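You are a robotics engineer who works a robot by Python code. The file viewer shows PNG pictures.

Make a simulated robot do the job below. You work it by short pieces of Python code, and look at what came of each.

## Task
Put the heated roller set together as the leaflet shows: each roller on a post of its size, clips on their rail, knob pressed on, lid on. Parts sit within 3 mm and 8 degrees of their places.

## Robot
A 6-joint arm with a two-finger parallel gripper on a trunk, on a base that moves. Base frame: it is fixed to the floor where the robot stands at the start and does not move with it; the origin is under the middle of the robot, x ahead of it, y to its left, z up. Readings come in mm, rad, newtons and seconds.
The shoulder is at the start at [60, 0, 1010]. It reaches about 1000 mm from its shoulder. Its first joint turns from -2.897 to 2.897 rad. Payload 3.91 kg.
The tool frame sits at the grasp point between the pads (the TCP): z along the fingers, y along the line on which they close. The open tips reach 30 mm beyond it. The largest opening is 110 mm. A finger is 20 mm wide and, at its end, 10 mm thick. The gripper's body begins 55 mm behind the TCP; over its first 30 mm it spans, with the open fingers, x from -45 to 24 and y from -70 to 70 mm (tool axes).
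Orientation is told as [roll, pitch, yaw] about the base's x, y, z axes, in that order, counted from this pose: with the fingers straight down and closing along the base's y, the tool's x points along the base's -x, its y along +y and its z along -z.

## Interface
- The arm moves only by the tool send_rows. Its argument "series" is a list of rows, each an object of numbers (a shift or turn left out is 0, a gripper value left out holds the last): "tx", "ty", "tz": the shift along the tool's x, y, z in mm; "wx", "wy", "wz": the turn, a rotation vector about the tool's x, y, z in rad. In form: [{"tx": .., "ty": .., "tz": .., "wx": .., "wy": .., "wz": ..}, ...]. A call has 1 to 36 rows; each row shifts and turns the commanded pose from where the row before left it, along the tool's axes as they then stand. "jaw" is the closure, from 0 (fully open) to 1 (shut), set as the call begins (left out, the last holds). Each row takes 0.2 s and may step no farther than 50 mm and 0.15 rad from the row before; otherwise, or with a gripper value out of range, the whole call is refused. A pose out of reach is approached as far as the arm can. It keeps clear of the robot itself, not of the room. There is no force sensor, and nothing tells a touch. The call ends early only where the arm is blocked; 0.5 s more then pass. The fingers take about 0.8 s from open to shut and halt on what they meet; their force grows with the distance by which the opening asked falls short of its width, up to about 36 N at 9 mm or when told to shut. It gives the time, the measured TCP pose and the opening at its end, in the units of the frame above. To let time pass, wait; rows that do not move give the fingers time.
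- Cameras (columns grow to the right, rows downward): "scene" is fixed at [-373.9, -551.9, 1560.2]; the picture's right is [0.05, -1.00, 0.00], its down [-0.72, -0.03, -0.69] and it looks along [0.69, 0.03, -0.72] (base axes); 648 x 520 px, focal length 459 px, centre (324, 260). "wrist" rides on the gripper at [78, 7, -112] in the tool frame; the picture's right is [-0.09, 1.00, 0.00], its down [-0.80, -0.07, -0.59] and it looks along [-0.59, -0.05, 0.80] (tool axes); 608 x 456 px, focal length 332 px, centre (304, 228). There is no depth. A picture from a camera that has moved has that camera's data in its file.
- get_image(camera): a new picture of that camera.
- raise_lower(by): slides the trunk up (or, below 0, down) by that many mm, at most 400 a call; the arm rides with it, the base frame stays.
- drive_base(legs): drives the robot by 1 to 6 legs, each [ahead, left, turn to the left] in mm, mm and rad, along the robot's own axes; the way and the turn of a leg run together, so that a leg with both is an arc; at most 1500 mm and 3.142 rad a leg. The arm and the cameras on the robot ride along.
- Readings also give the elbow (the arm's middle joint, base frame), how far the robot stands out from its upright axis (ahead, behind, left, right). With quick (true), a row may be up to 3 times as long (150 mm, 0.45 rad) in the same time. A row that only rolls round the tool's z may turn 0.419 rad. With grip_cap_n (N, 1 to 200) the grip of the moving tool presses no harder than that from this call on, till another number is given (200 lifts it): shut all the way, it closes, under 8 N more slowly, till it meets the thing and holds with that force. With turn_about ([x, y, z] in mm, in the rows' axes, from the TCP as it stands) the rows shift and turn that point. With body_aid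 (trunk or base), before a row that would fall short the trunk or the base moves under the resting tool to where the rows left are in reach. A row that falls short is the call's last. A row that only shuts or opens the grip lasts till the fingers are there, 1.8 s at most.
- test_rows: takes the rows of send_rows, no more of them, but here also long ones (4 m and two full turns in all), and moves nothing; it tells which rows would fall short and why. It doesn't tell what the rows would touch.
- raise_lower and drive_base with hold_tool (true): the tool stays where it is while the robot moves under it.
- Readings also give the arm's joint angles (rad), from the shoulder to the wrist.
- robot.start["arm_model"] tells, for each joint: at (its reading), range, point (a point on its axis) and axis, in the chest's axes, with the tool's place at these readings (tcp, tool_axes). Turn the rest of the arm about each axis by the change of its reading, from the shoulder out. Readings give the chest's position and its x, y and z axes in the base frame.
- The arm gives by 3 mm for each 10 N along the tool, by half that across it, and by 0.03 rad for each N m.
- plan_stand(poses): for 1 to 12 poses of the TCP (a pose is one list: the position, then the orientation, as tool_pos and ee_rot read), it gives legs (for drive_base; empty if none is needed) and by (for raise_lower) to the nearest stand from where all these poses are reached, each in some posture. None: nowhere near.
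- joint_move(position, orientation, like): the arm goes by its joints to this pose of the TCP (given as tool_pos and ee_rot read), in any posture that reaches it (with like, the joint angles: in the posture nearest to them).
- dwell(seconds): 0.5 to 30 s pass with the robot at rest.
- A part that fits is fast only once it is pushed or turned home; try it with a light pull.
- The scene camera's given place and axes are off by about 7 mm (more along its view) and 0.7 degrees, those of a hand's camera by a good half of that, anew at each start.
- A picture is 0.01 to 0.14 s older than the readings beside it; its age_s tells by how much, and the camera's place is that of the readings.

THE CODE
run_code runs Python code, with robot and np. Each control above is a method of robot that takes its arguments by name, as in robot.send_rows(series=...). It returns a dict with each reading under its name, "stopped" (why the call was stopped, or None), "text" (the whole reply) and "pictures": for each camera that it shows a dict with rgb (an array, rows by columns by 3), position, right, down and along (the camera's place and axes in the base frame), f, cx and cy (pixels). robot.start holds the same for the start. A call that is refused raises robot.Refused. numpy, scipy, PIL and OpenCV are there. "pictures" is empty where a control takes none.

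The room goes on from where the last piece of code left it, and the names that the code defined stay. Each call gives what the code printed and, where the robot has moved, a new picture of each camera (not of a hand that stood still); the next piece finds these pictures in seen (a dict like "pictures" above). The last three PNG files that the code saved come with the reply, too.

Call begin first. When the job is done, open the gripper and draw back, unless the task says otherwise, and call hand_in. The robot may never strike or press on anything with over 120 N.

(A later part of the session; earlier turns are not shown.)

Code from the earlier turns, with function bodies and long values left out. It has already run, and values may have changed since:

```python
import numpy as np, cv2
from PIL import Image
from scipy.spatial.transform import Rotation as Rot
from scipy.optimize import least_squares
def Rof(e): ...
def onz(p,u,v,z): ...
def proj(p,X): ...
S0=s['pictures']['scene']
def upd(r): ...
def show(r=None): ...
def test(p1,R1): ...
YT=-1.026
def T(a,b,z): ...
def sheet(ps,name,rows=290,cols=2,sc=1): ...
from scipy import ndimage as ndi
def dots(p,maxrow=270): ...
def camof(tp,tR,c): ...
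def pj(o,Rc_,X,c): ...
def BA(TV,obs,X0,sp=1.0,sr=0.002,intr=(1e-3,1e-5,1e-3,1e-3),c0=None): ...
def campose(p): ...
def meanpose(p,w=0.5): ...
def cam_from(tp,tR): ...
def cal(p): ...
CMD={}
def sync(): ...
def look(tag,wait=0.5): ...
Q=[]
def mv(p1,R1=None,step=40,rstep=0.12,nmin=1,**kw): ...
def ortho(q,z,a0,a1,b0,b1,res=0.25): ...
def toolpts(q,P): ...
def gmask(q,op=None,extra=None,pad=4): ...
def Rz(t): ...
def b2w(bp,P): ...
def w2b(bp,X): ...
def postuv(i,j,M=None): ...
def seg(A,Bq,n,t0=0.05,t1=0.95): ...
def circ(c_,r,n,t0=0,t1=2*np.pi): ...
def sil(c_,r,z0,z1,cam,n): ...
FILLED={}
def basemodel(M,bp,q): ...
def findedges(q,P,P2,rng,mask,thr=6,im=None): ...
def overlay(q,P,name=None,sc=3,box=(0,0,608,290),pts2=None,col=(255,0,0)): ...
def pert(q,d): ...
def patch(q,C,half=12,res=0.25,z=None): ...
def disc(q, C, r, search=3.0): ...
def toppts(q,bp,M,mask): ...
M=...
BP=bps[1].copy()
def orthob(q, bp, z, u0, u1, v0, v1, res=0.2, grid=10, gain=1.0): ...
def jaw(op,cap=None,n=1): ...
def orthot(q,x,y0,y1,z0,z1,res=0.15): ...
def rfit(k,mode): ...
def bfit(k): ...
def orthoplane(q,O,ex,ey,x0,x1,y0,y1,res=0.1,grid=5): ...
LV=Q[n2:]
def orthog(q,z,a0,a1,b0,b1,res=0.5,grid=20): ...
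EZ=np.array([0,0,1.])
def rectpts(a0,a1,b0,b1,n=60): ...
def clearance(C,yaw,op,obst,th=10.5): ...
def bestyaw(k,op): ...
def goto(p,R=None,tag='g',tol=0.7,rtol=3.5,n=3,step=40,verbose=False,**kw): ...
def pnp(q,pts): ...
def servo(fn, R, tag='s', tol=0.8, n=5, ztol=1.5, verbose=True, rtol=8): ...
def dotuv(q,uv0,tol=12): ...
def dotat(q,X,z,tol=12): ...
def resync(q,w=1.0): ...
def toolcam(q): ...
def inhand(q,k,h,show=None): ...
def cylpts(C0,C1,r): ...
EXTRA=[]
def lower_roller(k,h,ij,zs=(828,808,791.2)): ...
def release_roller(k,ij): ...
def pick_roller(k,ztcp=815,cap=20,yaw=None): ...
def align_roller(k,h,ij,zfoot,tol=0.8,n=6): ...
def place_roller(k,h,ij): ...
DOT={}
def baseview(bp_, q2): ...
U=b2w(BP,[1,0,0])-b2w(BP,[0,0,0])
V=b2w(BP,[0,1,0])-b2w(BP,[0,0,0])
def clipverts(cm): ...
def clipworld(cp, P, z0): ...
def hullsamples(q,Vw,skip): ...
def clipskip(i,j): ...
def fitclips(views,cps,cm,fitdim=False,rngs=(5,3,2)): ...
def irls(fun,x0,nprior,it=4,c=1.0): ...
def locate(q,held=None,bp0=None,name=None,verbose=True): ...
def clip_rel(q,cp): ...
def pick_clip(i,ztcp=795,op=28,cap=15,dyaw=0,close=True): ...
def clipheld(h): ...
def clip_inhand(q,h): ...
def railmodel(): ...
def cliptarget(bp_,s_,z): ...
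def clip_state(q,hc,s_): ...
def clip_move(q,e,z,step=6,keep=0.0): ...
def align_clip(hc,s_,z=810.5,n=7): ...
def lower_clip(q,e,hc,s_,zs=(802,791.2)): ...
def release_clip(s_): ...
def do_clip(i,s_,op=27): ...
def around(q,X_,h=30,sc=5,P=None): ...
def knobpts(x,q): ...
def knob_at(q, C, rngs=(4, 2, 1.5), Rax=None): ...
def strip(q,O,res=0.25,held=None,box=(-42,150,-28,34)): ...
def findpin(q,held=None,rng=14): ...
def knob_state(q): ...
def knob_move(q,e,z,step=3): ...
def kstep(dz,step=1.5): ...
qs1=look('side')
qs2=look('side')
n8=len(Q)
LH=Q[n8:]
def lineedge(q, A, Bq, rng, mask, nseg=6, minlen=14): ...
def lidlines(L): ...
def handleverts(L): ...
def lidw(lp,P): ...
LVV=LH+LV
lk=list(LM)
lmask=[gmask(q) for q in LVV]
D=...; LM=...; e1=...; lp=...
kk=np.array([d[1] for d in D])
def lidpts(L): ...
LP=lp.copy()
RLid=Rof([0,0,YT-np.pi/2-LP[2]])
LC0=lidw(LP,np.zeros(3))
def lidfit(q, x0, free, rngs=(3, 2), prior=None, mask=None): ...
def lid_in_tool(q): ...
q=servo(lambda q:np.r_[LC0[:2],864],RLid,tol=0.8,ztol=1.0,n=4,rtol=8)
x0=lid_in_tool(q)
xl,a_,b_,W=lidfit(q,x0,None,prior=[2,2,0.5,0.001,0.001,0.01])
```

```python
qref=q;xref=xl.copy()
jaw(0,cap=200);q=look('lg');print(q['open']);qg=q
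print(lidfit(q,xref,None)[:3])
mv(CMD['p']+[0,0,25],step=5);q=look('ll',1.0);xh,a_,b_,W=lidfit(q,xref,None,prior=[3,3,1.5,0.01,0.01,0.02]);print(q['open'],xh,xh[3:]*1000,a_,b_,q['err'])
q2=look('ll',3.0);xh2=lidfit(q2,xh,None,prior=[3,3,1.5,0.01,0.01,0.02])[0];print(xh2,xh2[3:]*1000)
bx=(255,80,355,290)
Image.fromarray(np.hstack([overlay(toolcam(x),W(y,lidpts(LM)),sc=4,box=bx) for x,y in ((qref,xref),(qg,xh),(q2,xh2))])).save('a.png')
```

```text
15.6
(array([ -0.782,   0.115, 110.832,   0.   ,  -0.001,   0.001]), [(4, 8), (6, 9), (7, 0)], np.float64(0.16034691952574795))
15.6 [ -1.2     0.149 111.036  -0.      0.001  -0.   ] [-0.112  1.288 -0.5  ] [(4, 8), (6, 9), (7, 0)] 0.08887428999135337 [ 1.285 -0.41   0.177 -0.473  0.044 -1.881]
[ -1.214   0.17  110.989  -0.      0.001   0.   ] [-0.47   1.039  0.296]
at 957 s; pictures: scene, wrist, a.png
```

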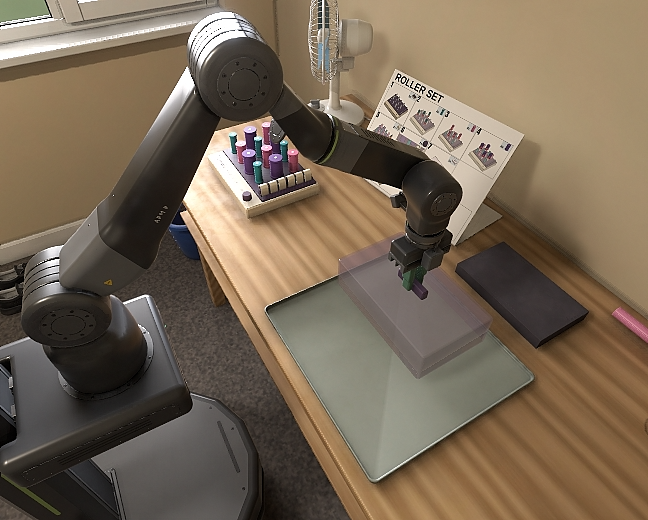

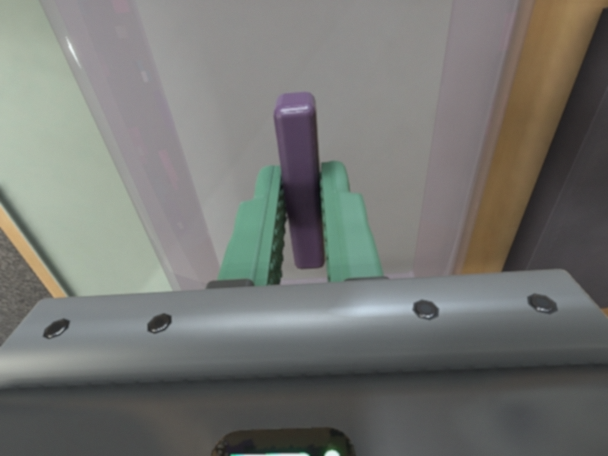

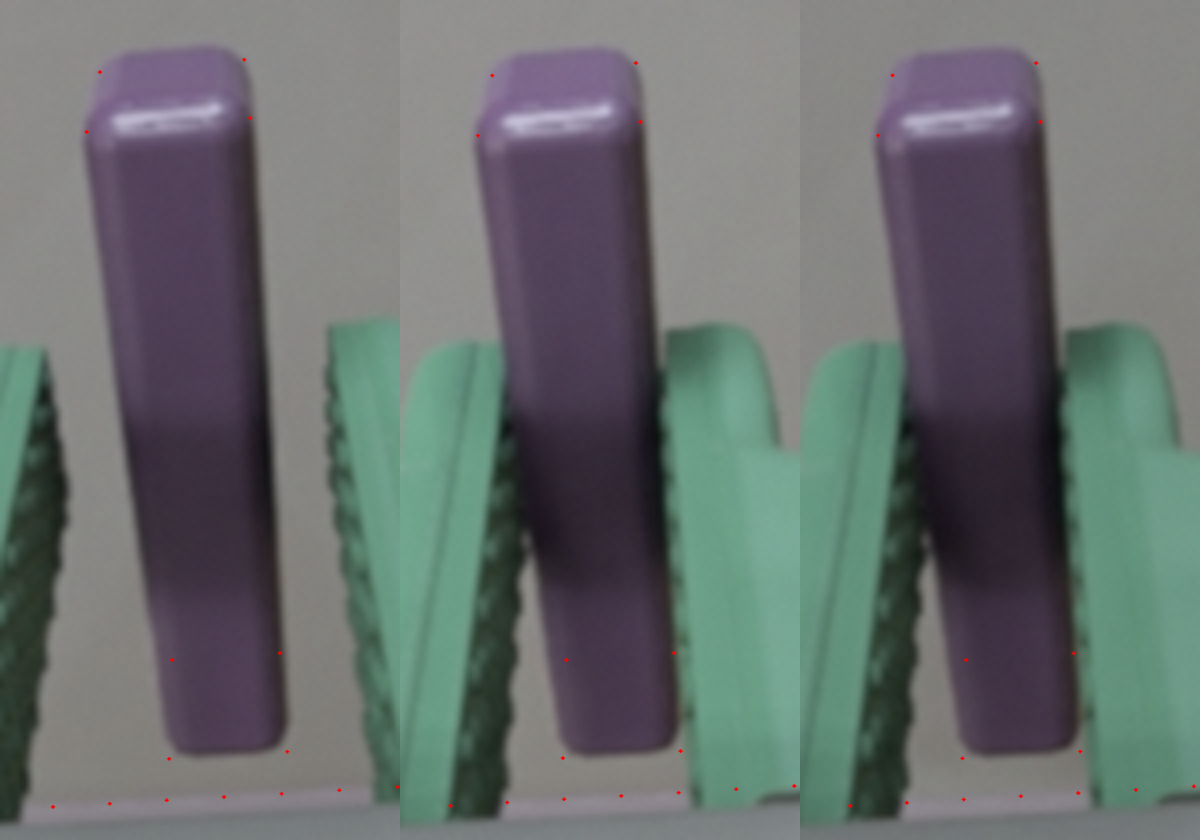

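```python
def prof(q,lp_,k,z=0,t0=0.2,t1=0.8):
    out=[];ds=np.arange(-8,8.01,0.25);m=gmask(q);t=np.linspace(t0,t1,200)
    for d in ds:
        L=dict(LM);L['xi']+=d if k in(5,7) else 0;L['yi']+=d if k in(4,6) else 0
        _,_,A,Bq=lidlines(L)[k];P=lidw(lp_,A+(Bq-A)*t[:,None]+[0,0,z]);uv=proj(q,P)
        if d==ds[0]:
            L2=dict(LM);L2['xi']+=8;L2['yi']+=8;_,_,A2,B2=lidlines(L2)[k];u2=proj(q,lidw(lp_,A2+(B2-A2)*t[:,None]))
            ok=np.ones(len(t),bool)
            for w in (uv,u2):
                ui=np.clip(w.astype(int),0,[607,455]);ok&=~m[ui[:,1],ui[:,0]]&(w[:,0]>5)&(w[:,0]<603)&(w[:,1]>5)
            if ok.sum()<10: return None
        g=(uv[ok]-0.5).astype('f');out.append(cv2.remap(q['rgb'].astype('f'),g[None,:,0],g[None,:,1],cv2.INTER_CUBIC)[0].mean(0))
    return ds,np.array(out)
img=np.full((900,1200,3),255,np.uint8);n=0
for q,k in ((qref,4),(qref,6),(LH[1],5),(LH[1],7),(LH[1],6),(LH[3],7),(LH[2],5),(LH[3],4),(LH[0],7)):
    r_=prof(q,LP,k)
    if r_ is None: continue
    ds,pr=r_;x0,y0=(n%3)*400,(n//3)*300;n+=1;pr=pr-pr[0]
    for d in range(-8,9,2): cv2.line(img,(x0+200+d*24,y0+10),(x0+200+d*24,y0+290),(200,200,200) if d else (0,0,0),1)
    for c_,col in enumerate(((255,0,0),(0,160,0),(0,0,255))):
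        cv2.polylines(img,[np.c_[x0+200+ds*24,y0+150-pr[:,c_]*7].astype(np.int32)],False,col,1,cv2.LINE_AA)
    cv2.putText(img,'edge %d'%k,(x0+10,y0+20),0,0.5,(0,0,0))
Image.fromarray(img).save('a.png')
```

```text
at 957 s; pictures: a.png
```

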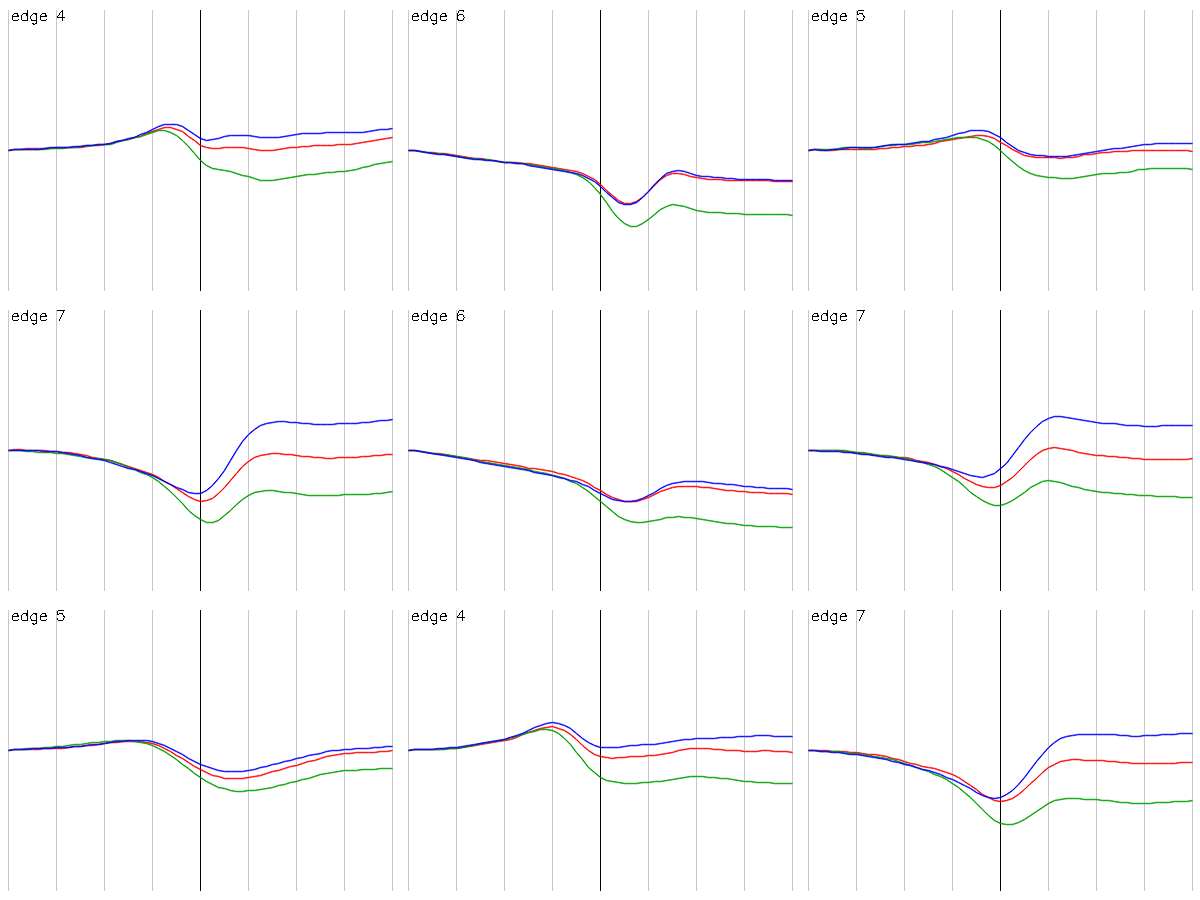

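```python
XL=np.array([-1.2,0.15,111.0,0,0.001,0]);LU=(M['du0']+M['du1'])/2;LVc=(M['dv0']+M['dv1'])/2;print(LU,LVc)
RBL=Rof([0,0,YT-np.pi/2-BP[2]])
resync(q2);mv([*CMD['p'][:2],990],step=15)
P=b2w(BP,[LU,LVc,0])-RBL@[XL[0],XL[1],0];print(test([*P[:2],990],RBL))
mv(T(100,690,990),RBL,step=22);qm=look('mid');print(lidfit(qm,XL,None,prior=[3,3,1.5,0.01,0.01,0.02])[:3])
mv([*P[:2],990],RBL,step=18);q=look('lh',1.0);print(q['err'])
overlay(q,b2w(BP,np.array(list(DOT.values()))),'a.png',2)
```

```text
-23.983849416987155 -0.1866900364377102
every row is in reach
(array([ -0.984,   0.126, 110.956,  -0.   ,   0.   ,   0.001]), [(4, 8), (6, 9), (7, 0)], np.float64(0.11383272756378018))
[-0.627  0.67  -0.32  -1.409  2.49   0.512]
at 968 s; pictures: scene, wrist, a.png
```

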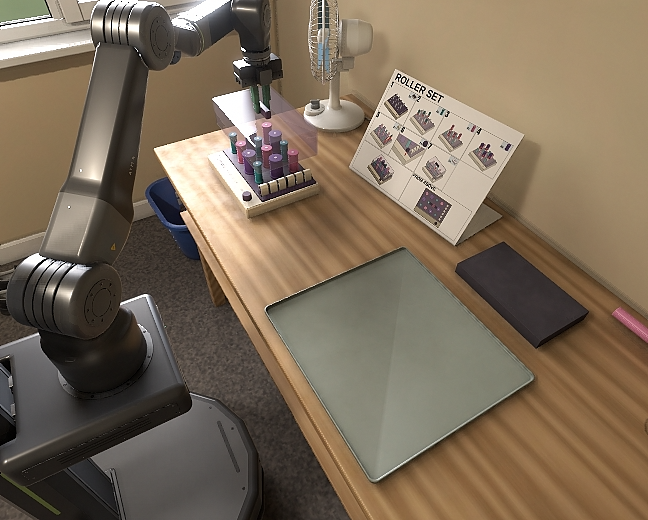

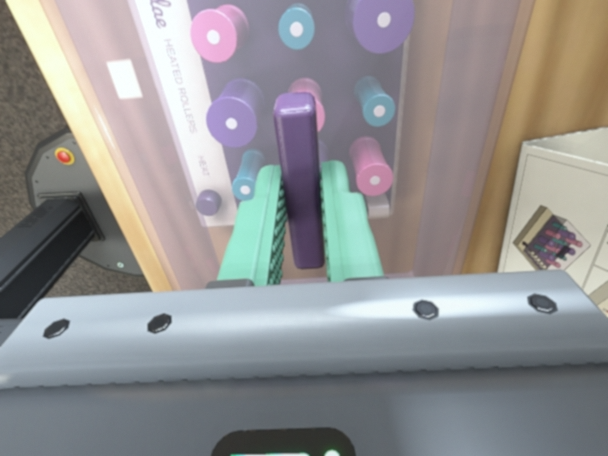

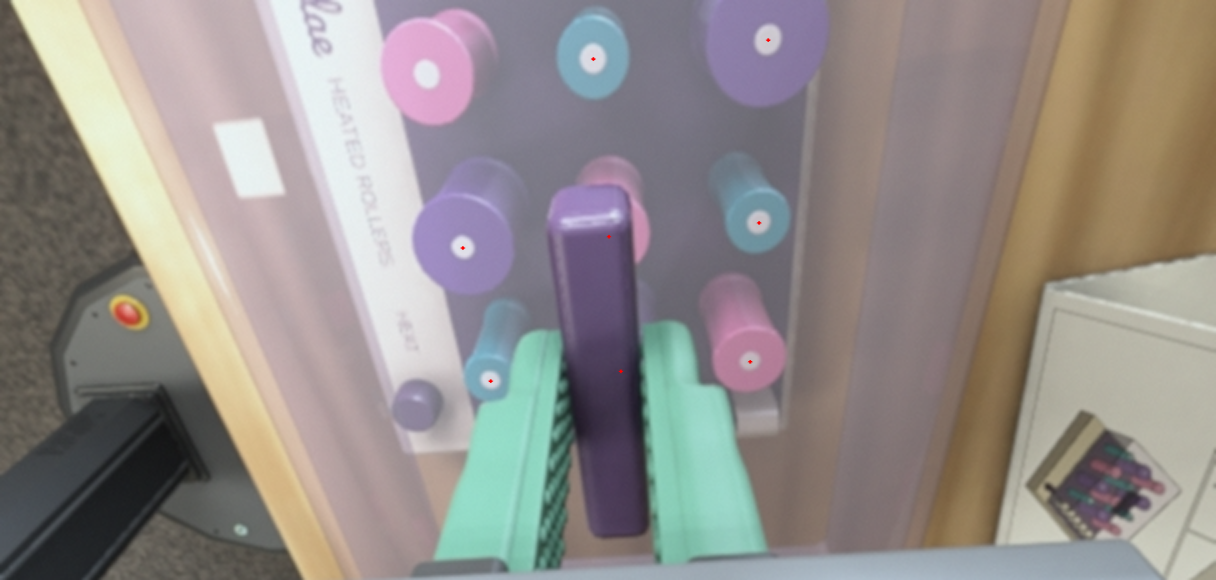

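```python
def dotuv(q,uv0,tol=8,rpx=None):
    u0,v0=int(uv0[0]),int(uv0[1]);h=tol+14
    x0,y0=max(u0-h,0),max(v0-h,0);im=q['rgb'][y0:v0+h,x0:u0+h].astype(float)
    if im.size==0: return None
    mn=ndi.gaussian_filter(im.min(2),0.7);Y,X_=np.mgrid[:im.shape[0],:im.shape[1]];d=np.hypot(X_+.5+x0-uv0[0],Y+.5+y0-uv0[1])
    fg=np.percentile(mn[d<3],70);bg=np.median(mn[(d>10)&(d<13)])
    if fg<bg+18: return None
    lab,n=ndi.label(mn>(fg+bg)/2);l=lab[np.unravel_index(np.where(d<3,mn,0).argmax(),mn.shape)];mm=lab==l
    if l==0 or not 20<mm.sum()<450 or mm[0].any() or mm[-1].any() or mm[:,0].any() or mm[:,-1].any(): return None
    w=np.clip((mn-bg)/(fg-bg),0,1)*ndi.binary_dilation(mm,iterations=2);w=np.where(w>0.3,w,0)
    return np.array([(w*X_).sum()/w.sum()+0.5+x0,(w*Y).sum()/w.sum()+0.5+y0])
HH=XL[:3]+handleverts(dict(LM,hx=42,hy=9))*[1,1,-1]
def lid_state(q,verbose=True):
    bp_,q2,fr=locate(q,HH,verbose=verbose)
    assert np.linalg.norm(bp_[:2]-BP[:2])<3
    xl,_,fit,W=lidfit(q,XL,None,prior=[1,1,1,0.005,0.005,0.005])
    c_=np.array([[sx*140,sy*84,0] for sx in(-1,1) for sy in(-1,1)]+[[0,0,0]])
    Pb=w2b(bp_,toolpts(q2,W(XL,c_)))-c_-[LU,LVc,0]
    if verbose: print('   in hand',xl[:3]-XL[:3],(xl[3:]-XL[3:])*1000,'fit %.2f'%fit);print('   corner err',Pb[:4].round(1).tolist(),'centre',Pb[4])
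    return Pb,bp_,q2
def lid_move(q,Pb,z,step=5,rot=True):
    e=Pb[4];d=-(e[0]*U+e[1]*V);d[2]=z-e[2];resync(q);mv(q['tp']+d,RBL,step=step)
Pb,_,_=lid_state(q)
for z in (845,815,800):
    lid_move(q,Pb,z,step=8);q=look('ld');print(z,q['err']);Pb,bp_,q2=lid_state(q)
    assert np.abs(Pb[:,:2]).max()<3.5
overlay(q2,b2w(bp_,np.array(list(DOT.values()))),'a.png',2)
```

```text
base [ 0.006  0.06  -0.001] dz 0.23 edges 45 good 0.80 dots 4 {'wr': 0.9, 'deckf': -0.4, 'deckb': -0.4, 'wf': -1.3}
   in hand [ 0.276 -0.016  0.067] [ 2.359 -4.674 -1.986] fit 0.06
   corner err [[-0.4, 0.6, 878.3], [-0.4, 0.6, 878.5], [-0.4, 0.7, 879.3], [-0.4, 0.7, 879.5]] centre [ -0.377   0.688 878.91 ]
845 [-0.142 -0.303  0.286 -0.391  1.582 -0.102]
   base [-0.338 -0.311 -0.001] dz -0.15 edges 40 good 0.88 dots 4 {'wr': 0.6, 'deckf': -0.2, 'deckb': -0.5, 'wf': -1.1}
   in hand [ 0.506  0.002 -0.116] [ 0.891 -0.776 -1.878] fit 0.12
   corner err [[0.2, -0.1, 844.5], [0.0, -0.1, 844.6], [0.2, 0.1, 845.3], [0.0, 0.1, 845.3]] centre [  0.103  -0.031 844.909]
815 [ 0.785  0.086 -0.054 -1.345  1.683 -0.627]
   base [-0.37  -0.233 -0.   ] dz 0.06 edges 41 good 0.66 dots 4 {'wr': 0.7, 'deckf': -0.3, 'deckb': -0.5, 'wf': -1.4}
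   in hand [ 0.408  0.074 -0.506] [-0.23  -0.903 -0.318] fit 0.16
   corner err [[0.9, -0.0, 814.7], [0.7, -0.0, 814.8], [0.9, 0.2, 815.5], [0.7, 0.2, 815.6]] centre [  0.824   0.122 815.15 ]
800 [-0.245  0.71   0.379 -1.441  1.951 -0.171]
   base [-0.491  0.688 -0.001] dz -0.74 edges 38 good 0.84 dots 4 {'wr': 0.4, 'deckf': 0.0, 'deckb': -0.5, 'wf': -1.2}
   in hand [ 0.571  0.188 -0.869] [-1.109 -5.075 -2.278] fit 0.16
   corner err [[0.0, -0.4, 799.1], [-0.2, -0.4, 799.3], [0.0, -0.0, 799.9], [-0.2, -0.0, 800.1]] centre [ -0.089  -0.205 799.583]
at 973 s; pictures: scene, wrist, a.png
```

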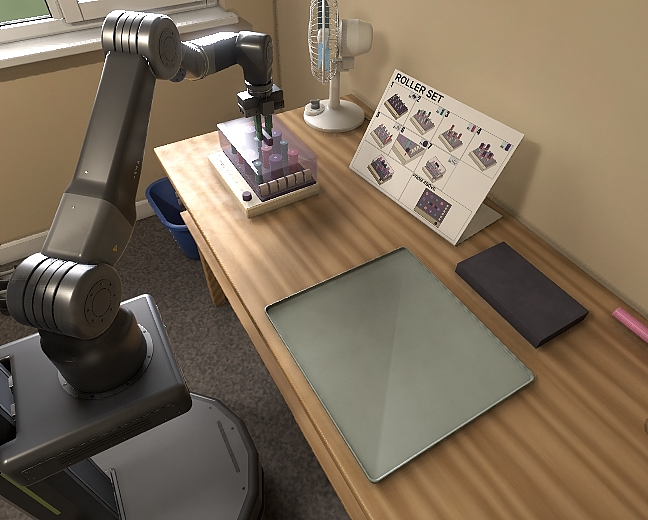

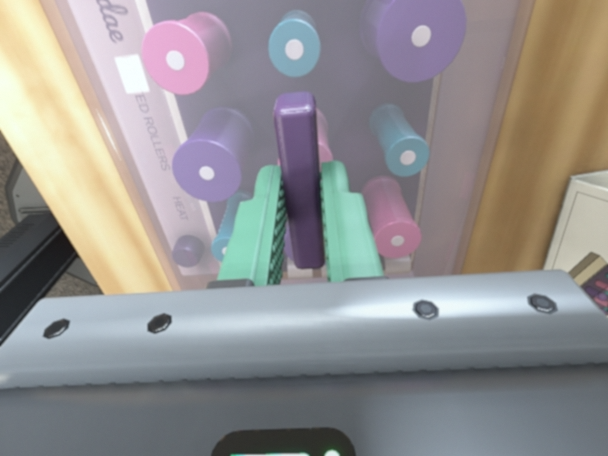

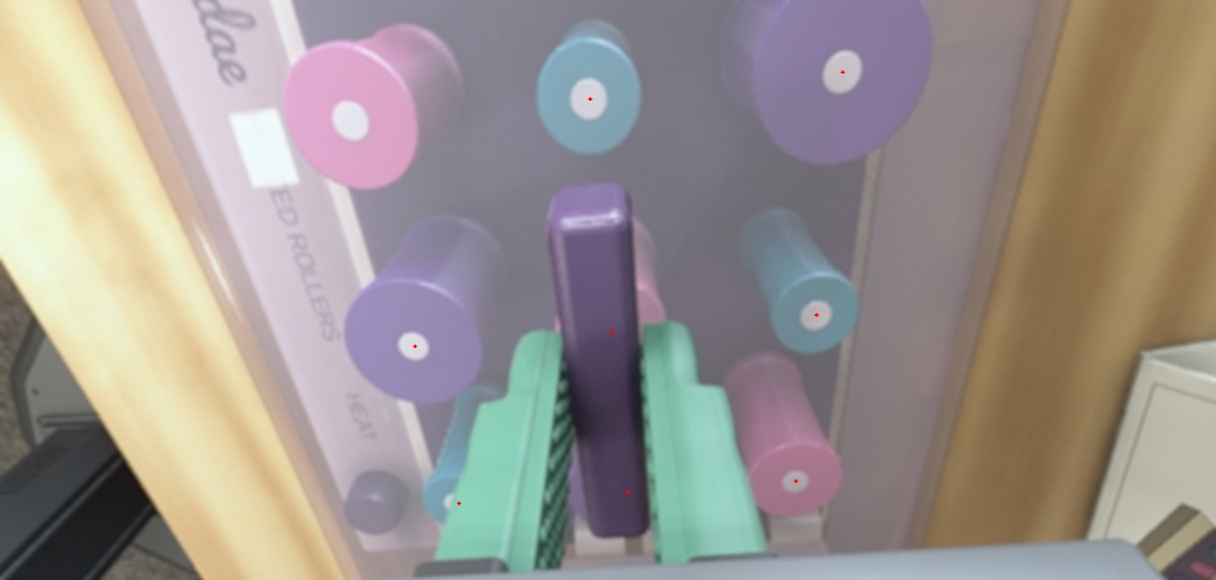

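```python
def handle_shift(q,q0):
    a=q['rgb'].astype('f').mean(2);b=q0['rgb'].astype('f').mean(2);out=[]
    for (x0,y0,x1,y1) in ((280,98,314,135),(296,235,324,272)):
        t_=b[y0:y1,x0:x1];r_=cv2.matchTemplate(a[y0-5:y1+5,x0-5:x1+5],t_,cv2.TM_CCOEFF_NORMED);k=np.unravel_index(r_.argmax(),r_.shape)
        k=np.clip(k,1,9);sub=lambda y0,y1,y2:0.5*(y0-y2)/(y0-2*y1+y2)
        out+=[k[1]-5+sub(*r_[k[0],k[1]-1:k[1]+2]),k[0]-5+sub(*r_[k[0]-1:k[0]+2,k[1]])]
    return np.round(out,2)
qh0=q
for i in range(5):
    lid_move(q,Pb,793.5,step=3);q=look('ld');Pb,bp_,q2=lid_state(q,False);print(Pb[4],np.abs(Pb[:,:2]).max(),q['err'],handle_shift(q,qh0))
    if np.abs(Pb[:,:2]).max()<0.7: break
for dz in (-3,-3):
    mv(CMD['p']+[0,0,dz],step=1.5);q=look('ld');Pb,bp_,q2=lid_state(q,False);print('cmd',CMD['p'][2]-111,Pb[4],Pb[:4,2],q['err'],handle_shift(q,qh0))
```

```text
[  0.703   0.095 793.625] 0.7253757357424746 [ 1.099 -0.263 -0.5   -1.218  1.751  1.4  ] [ 0.03  0.01 -0.31  0.93]
[ -0.082   0.119 793.488] 0.24716134166864379 [-0.072 -0.179  0.101 -1.511  2.033 -0.732] [ 0.01  0.02 -0.28  1.09]
cmd 790.6137978845502 [ -0.103   0.433 790.454] [790.05  790.103 790.804 790.857] [ 0.275 -0.587  0.682 -0.684  1.691  0.7  ] [ 0.    0.   -0.18  0.38]
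cmd 787.6137978845502 [ -0.636   0.247 787.24 ] [786.851 786.994 787.487 787.63 ] [-0.482 -1.147 -0.538 -1.479  1.265  0.89 ] [ 0.01  0.01 -0.18  0.4 ]
at 978 s; pictures: scene, wrist
```

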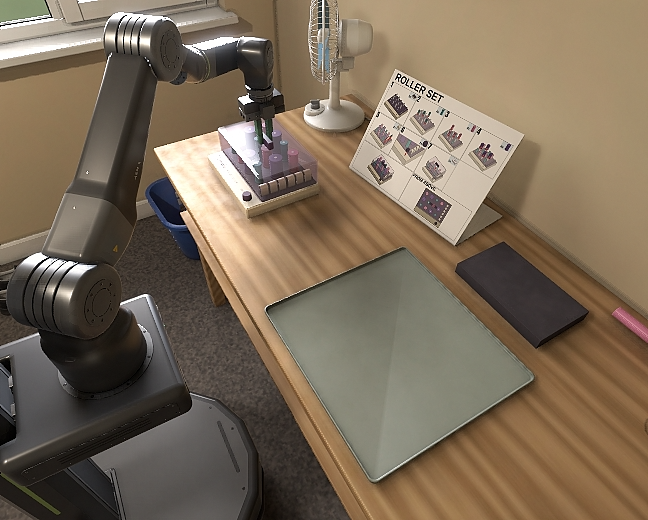

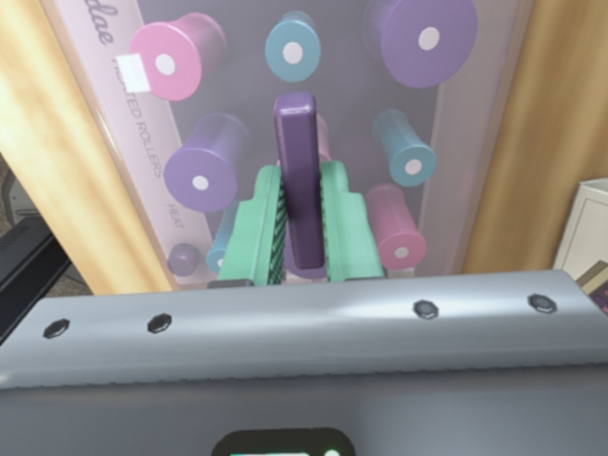

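```python
for dz in (-2.5,-2.5,-2.5):
    mv(CMD['p']+[0,0,dz],step=1.25);q=look('ld');Pb,bp_,q2=lid_state(q,False);print('cmd',CMD['p'][2]-111,Pb[4],Pb[:4,2],q['err'],handle_shift(q,qh0))
```

```text
cmd 785.1137978845502 [ -0.633  -0.013 785.478] [785.458 785.23  785.726 785.498] [-0.43   0.098  0.895  0.945 -0.08  -0.002] [ 0.    0.02 -0.15  0.41]
cmd 782.6137978845502 [ -0.669   0.354 785.404] [785.413 785.202 785.606 785.394] [ 0.137  0.747  3.266  0.798 -0.368 -0.273] [-0.04  0.03 -0.18  0.4 ]
cmd 780.1137978845502 [ -0.65    0.392 785.406] [785.414 785.204 785.608 785.398] [ 0.181  0.771  5.765  0.822 -0.351 -0.273] [-0.04  0.02 -0.18  0.41]
at 982 s; pictures: scene, wrist
```

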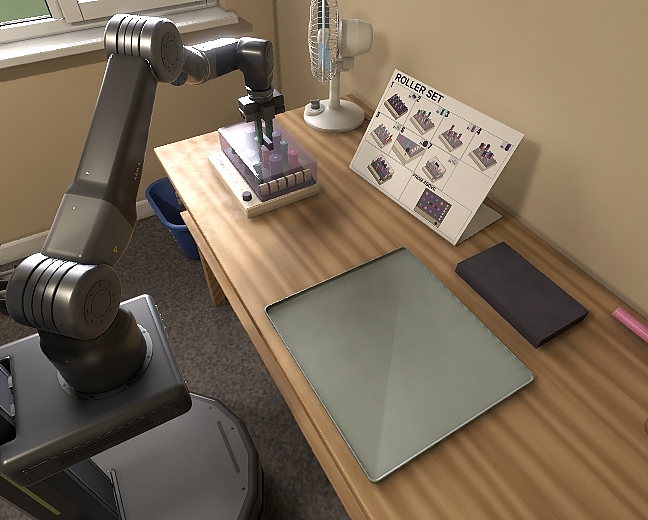

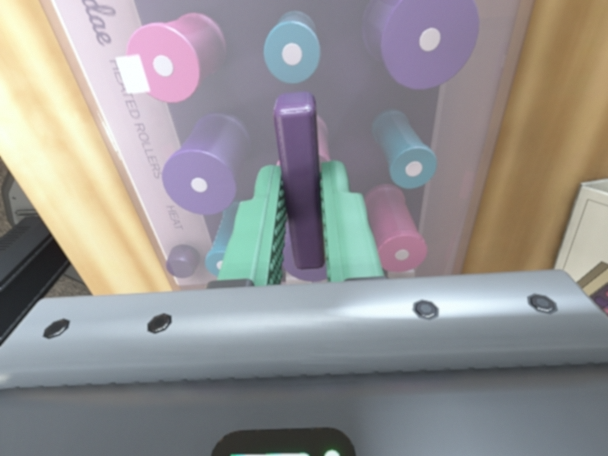

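```python
mv(CMD['p']+[0,0,5],step=1.7);jaw(45);mv(CMD['p']+[0,0,70],step=12);jaw(110)
n9=len(Q)
mv(T(500,680,1020),RBL);look('fin')
mv(T(446,640,1030),Rof([0,0,YT]));look('fin')
mv(T(446,500,1000),Rof([0,-0.3,YT]));mv(T(446,480,900),Rof([0,-0.55,YT]));look('fin')
mv(T(330,480,960),Rof([0,-0.3,YT+0.5]));mv(T(200,560,960),Rof([0,-0.3,YT+1.2]));mv(T(200,670,890),Rof([0,-0.5,YT+1.57]));look('fin')
FV=Q[n9:]
Image.fromarray(np.vstack([overlay(x,None,sc=2.2,box=(30,0,580,290))[::-1,::-1] for x in FV[:2]])).save('a.png')
Image.fromarray(np.vstack([overlay(x,None,sc=2.6,box=(70,50,540,290))[::-1,::-1] for x in FV[2:]])).save('b.png')
bp_,q2,fr=locate(FV[1]);bp2,q3,fr=locate(FV[0])
for ij in sorted(FILLED):
    c_=b2w(BP,[*postuv(*ij),851.5]);o=[]
    for qq_,b_ in ((q2,bp_),(q3,bp2)):
        uv=proj(qq_,c_)
        if 15<uv[0]<593 and 15<uv[1]<270:
            g=dotuv(qq_,uv)
            if g is not None:o.append((w2b(b_,onz(qq_,*g,851.5))[:2]-postuv(*ij)).round(1))
    print(ij,FILLED[ij],o)
```

```text
base [-0.634 -0.687 -0.   ] dz 0.03 edges 75 good 0.96 dots 8 {'wr': -0.1, 'deckf': 0.3, 'deckr': -0.1, 'deckb': -0.0, 'deckl': -0.4}
   base [-0.954  0.262 -0.001] dz -0.33 edges 71 good 1.00 dots 9 {'wr': 0.1, 'deckf': -0.1, 'deckb': -0.6, 'wf': -0.6}
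(0, 0) T4 [array([-0.2, -0.1]), array([-0.4, -0.5])]
(0, 1) V4 [array([0. , 0.2]), array([-0., -0.])]
(0, 2) P4 [array([-0. ,  0.3])]
(0, 3) T3 [array([ 0.2, -0.7])]
(1, 0) V3 [array([-0.1,  0.5]), array([-1.7,  0.4])]
(1, 1) P3 []
(1, 2) T1 [array([-0.2,  0.1]), array([-0.2, -0.2])]
(1, 3) V2 [array([-0.,  0.]), array([-0. , -0.3])]
(2, 0) P2 [array([ 0.1, -0.1]), array([-0.1, -0.3])]
(2, 1) T2 [array([0.3, 0.7]), array([0.2, 0.5])]
(2, 2) V1 [array([0.4, 0.8]), array([0.4, 0.5])]
(2, 3) P1 []
at 999 s; pictures: scene, wrist, a.png, b.png
```

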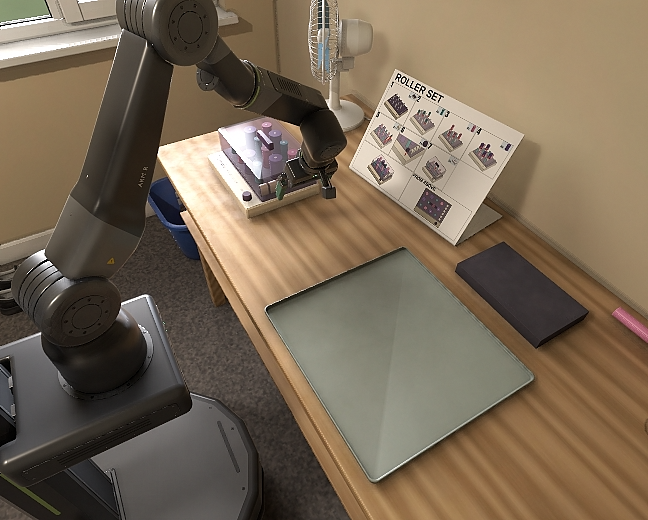

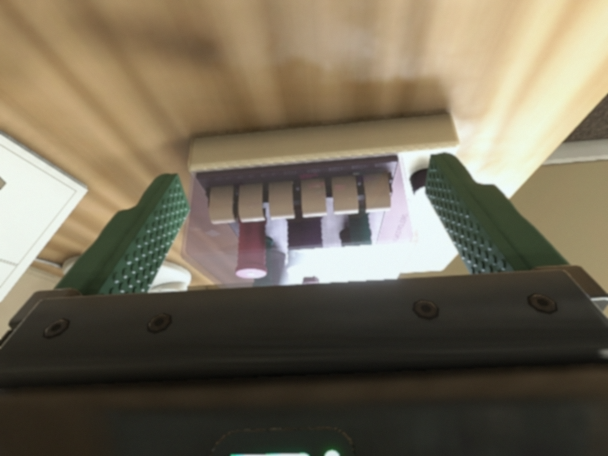

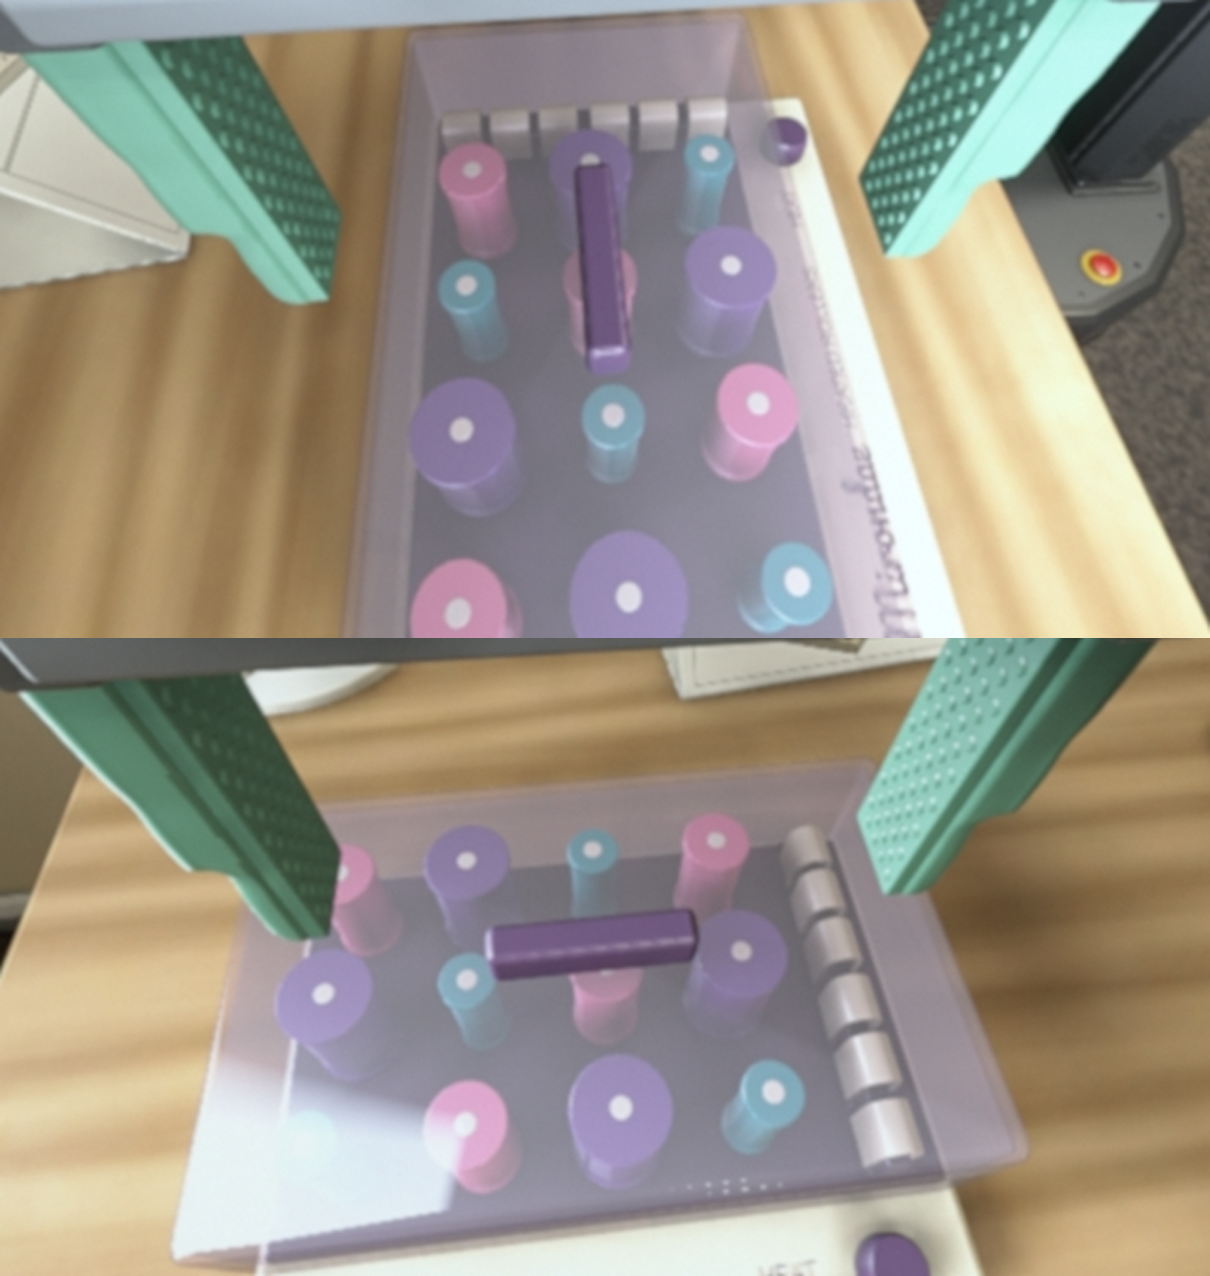

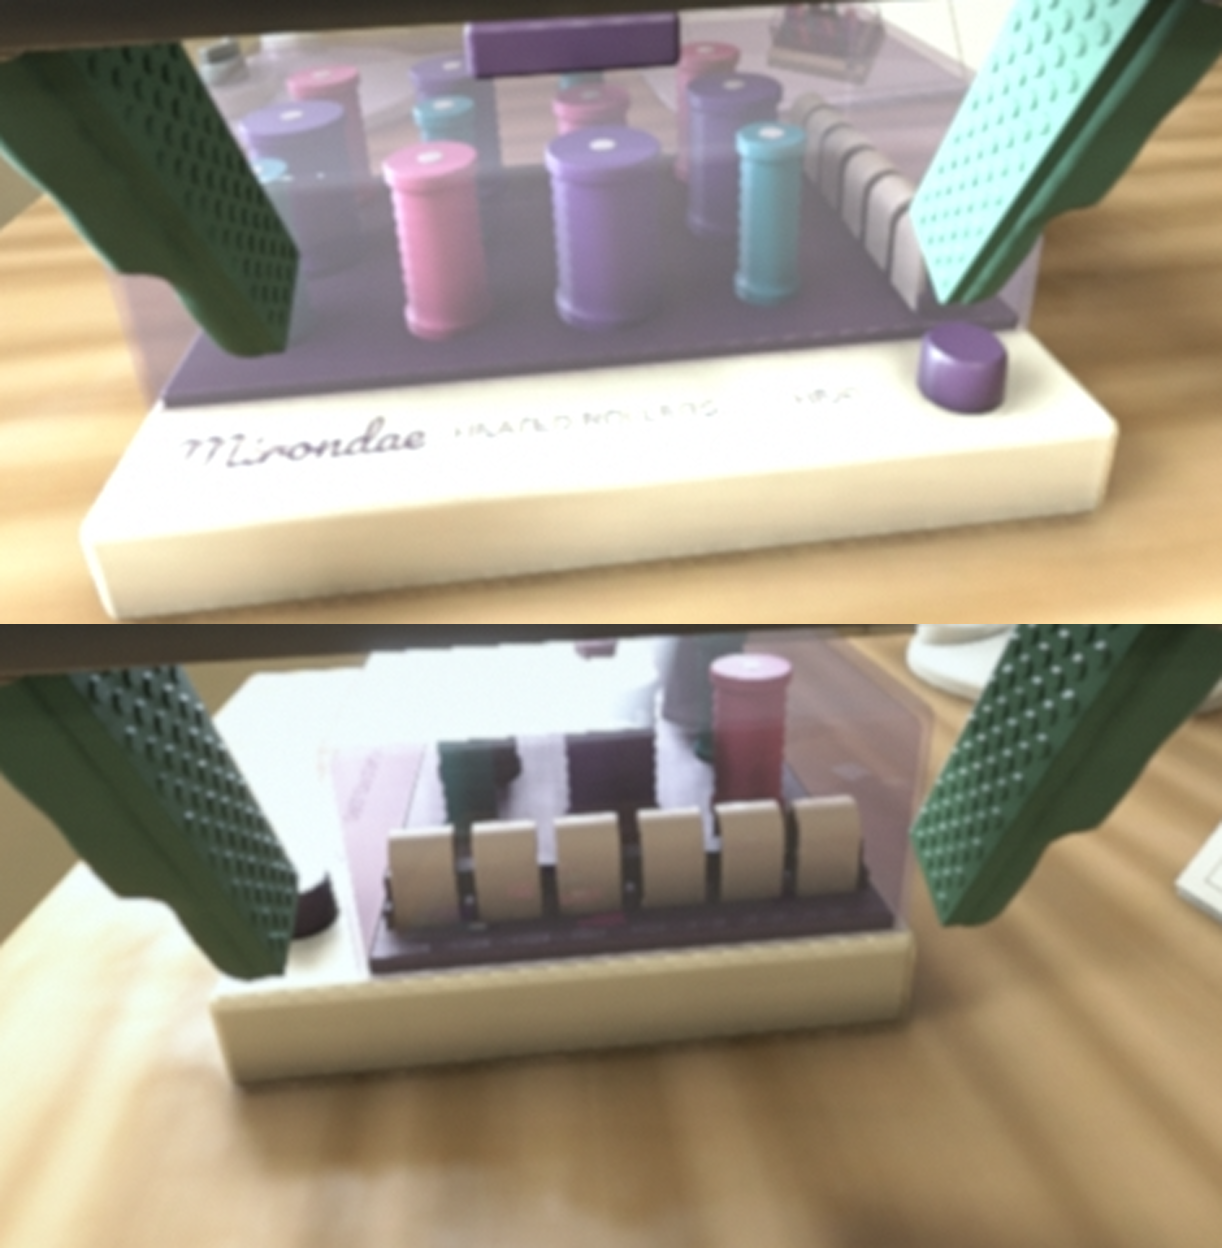

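```python
mv(T(150,620,1000),Rof([0,-0.2,YT+1.0]));mv(T(50,480,1080),Rof([0,0,YT]));r=upd(robot.dwell(seconds=2));show()
S1=robot.get_image(camera='scene')['pictures']['scene']
Image.fromarray(np.hstack([cv2.resize(np.ascontiguousarray(x['rgb'][0:400,140:648]),None,fx=1.3,fy=1.3) for x in (S0,S1)])).save('a.png')
```

```text
t 1005.6 pos [290.0, -387.5, 1081.8] rot [0.003, 0.002, -1.019] open 109.6 q [-0.403, 0.124, 0.0, 1.752, 0.003, 1.265, 0.391] stop None
at 1006 s; pictures: scene, wrist, a.png
```

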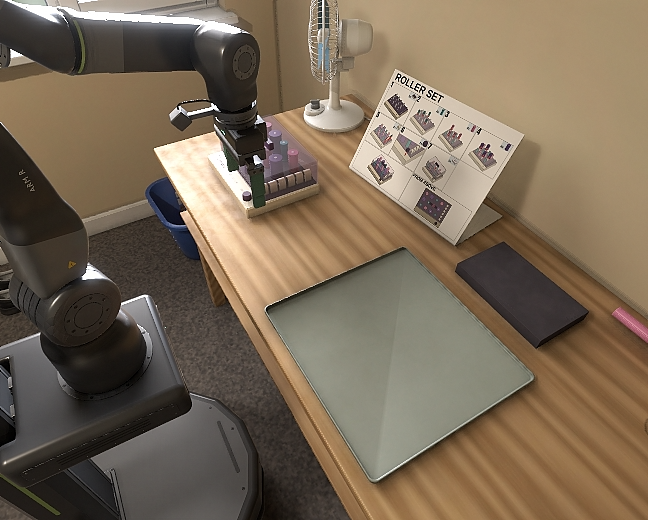

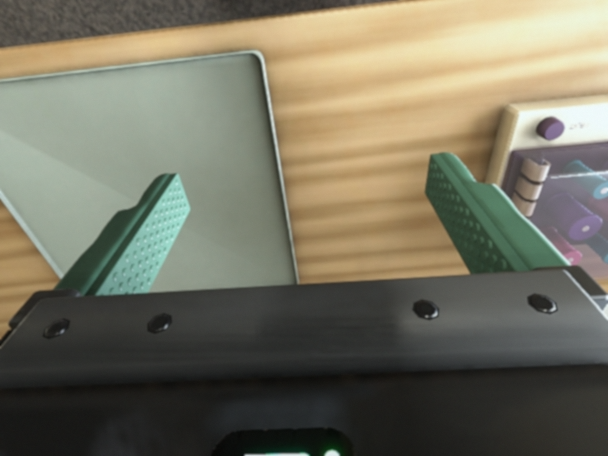

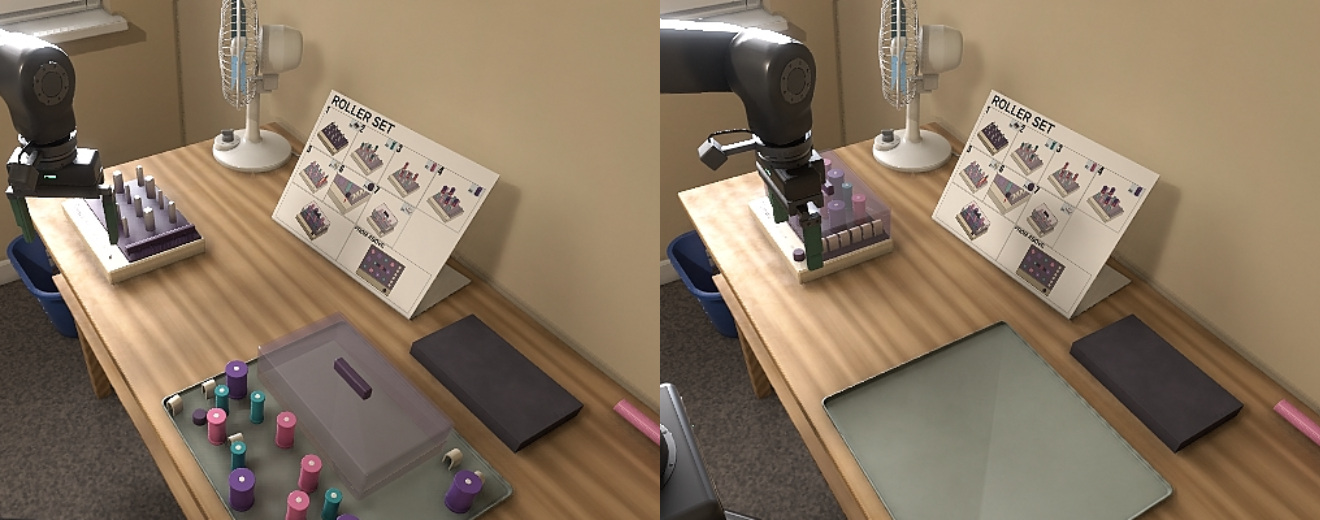

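Request:
hand_in()

```text
Handed in.
```

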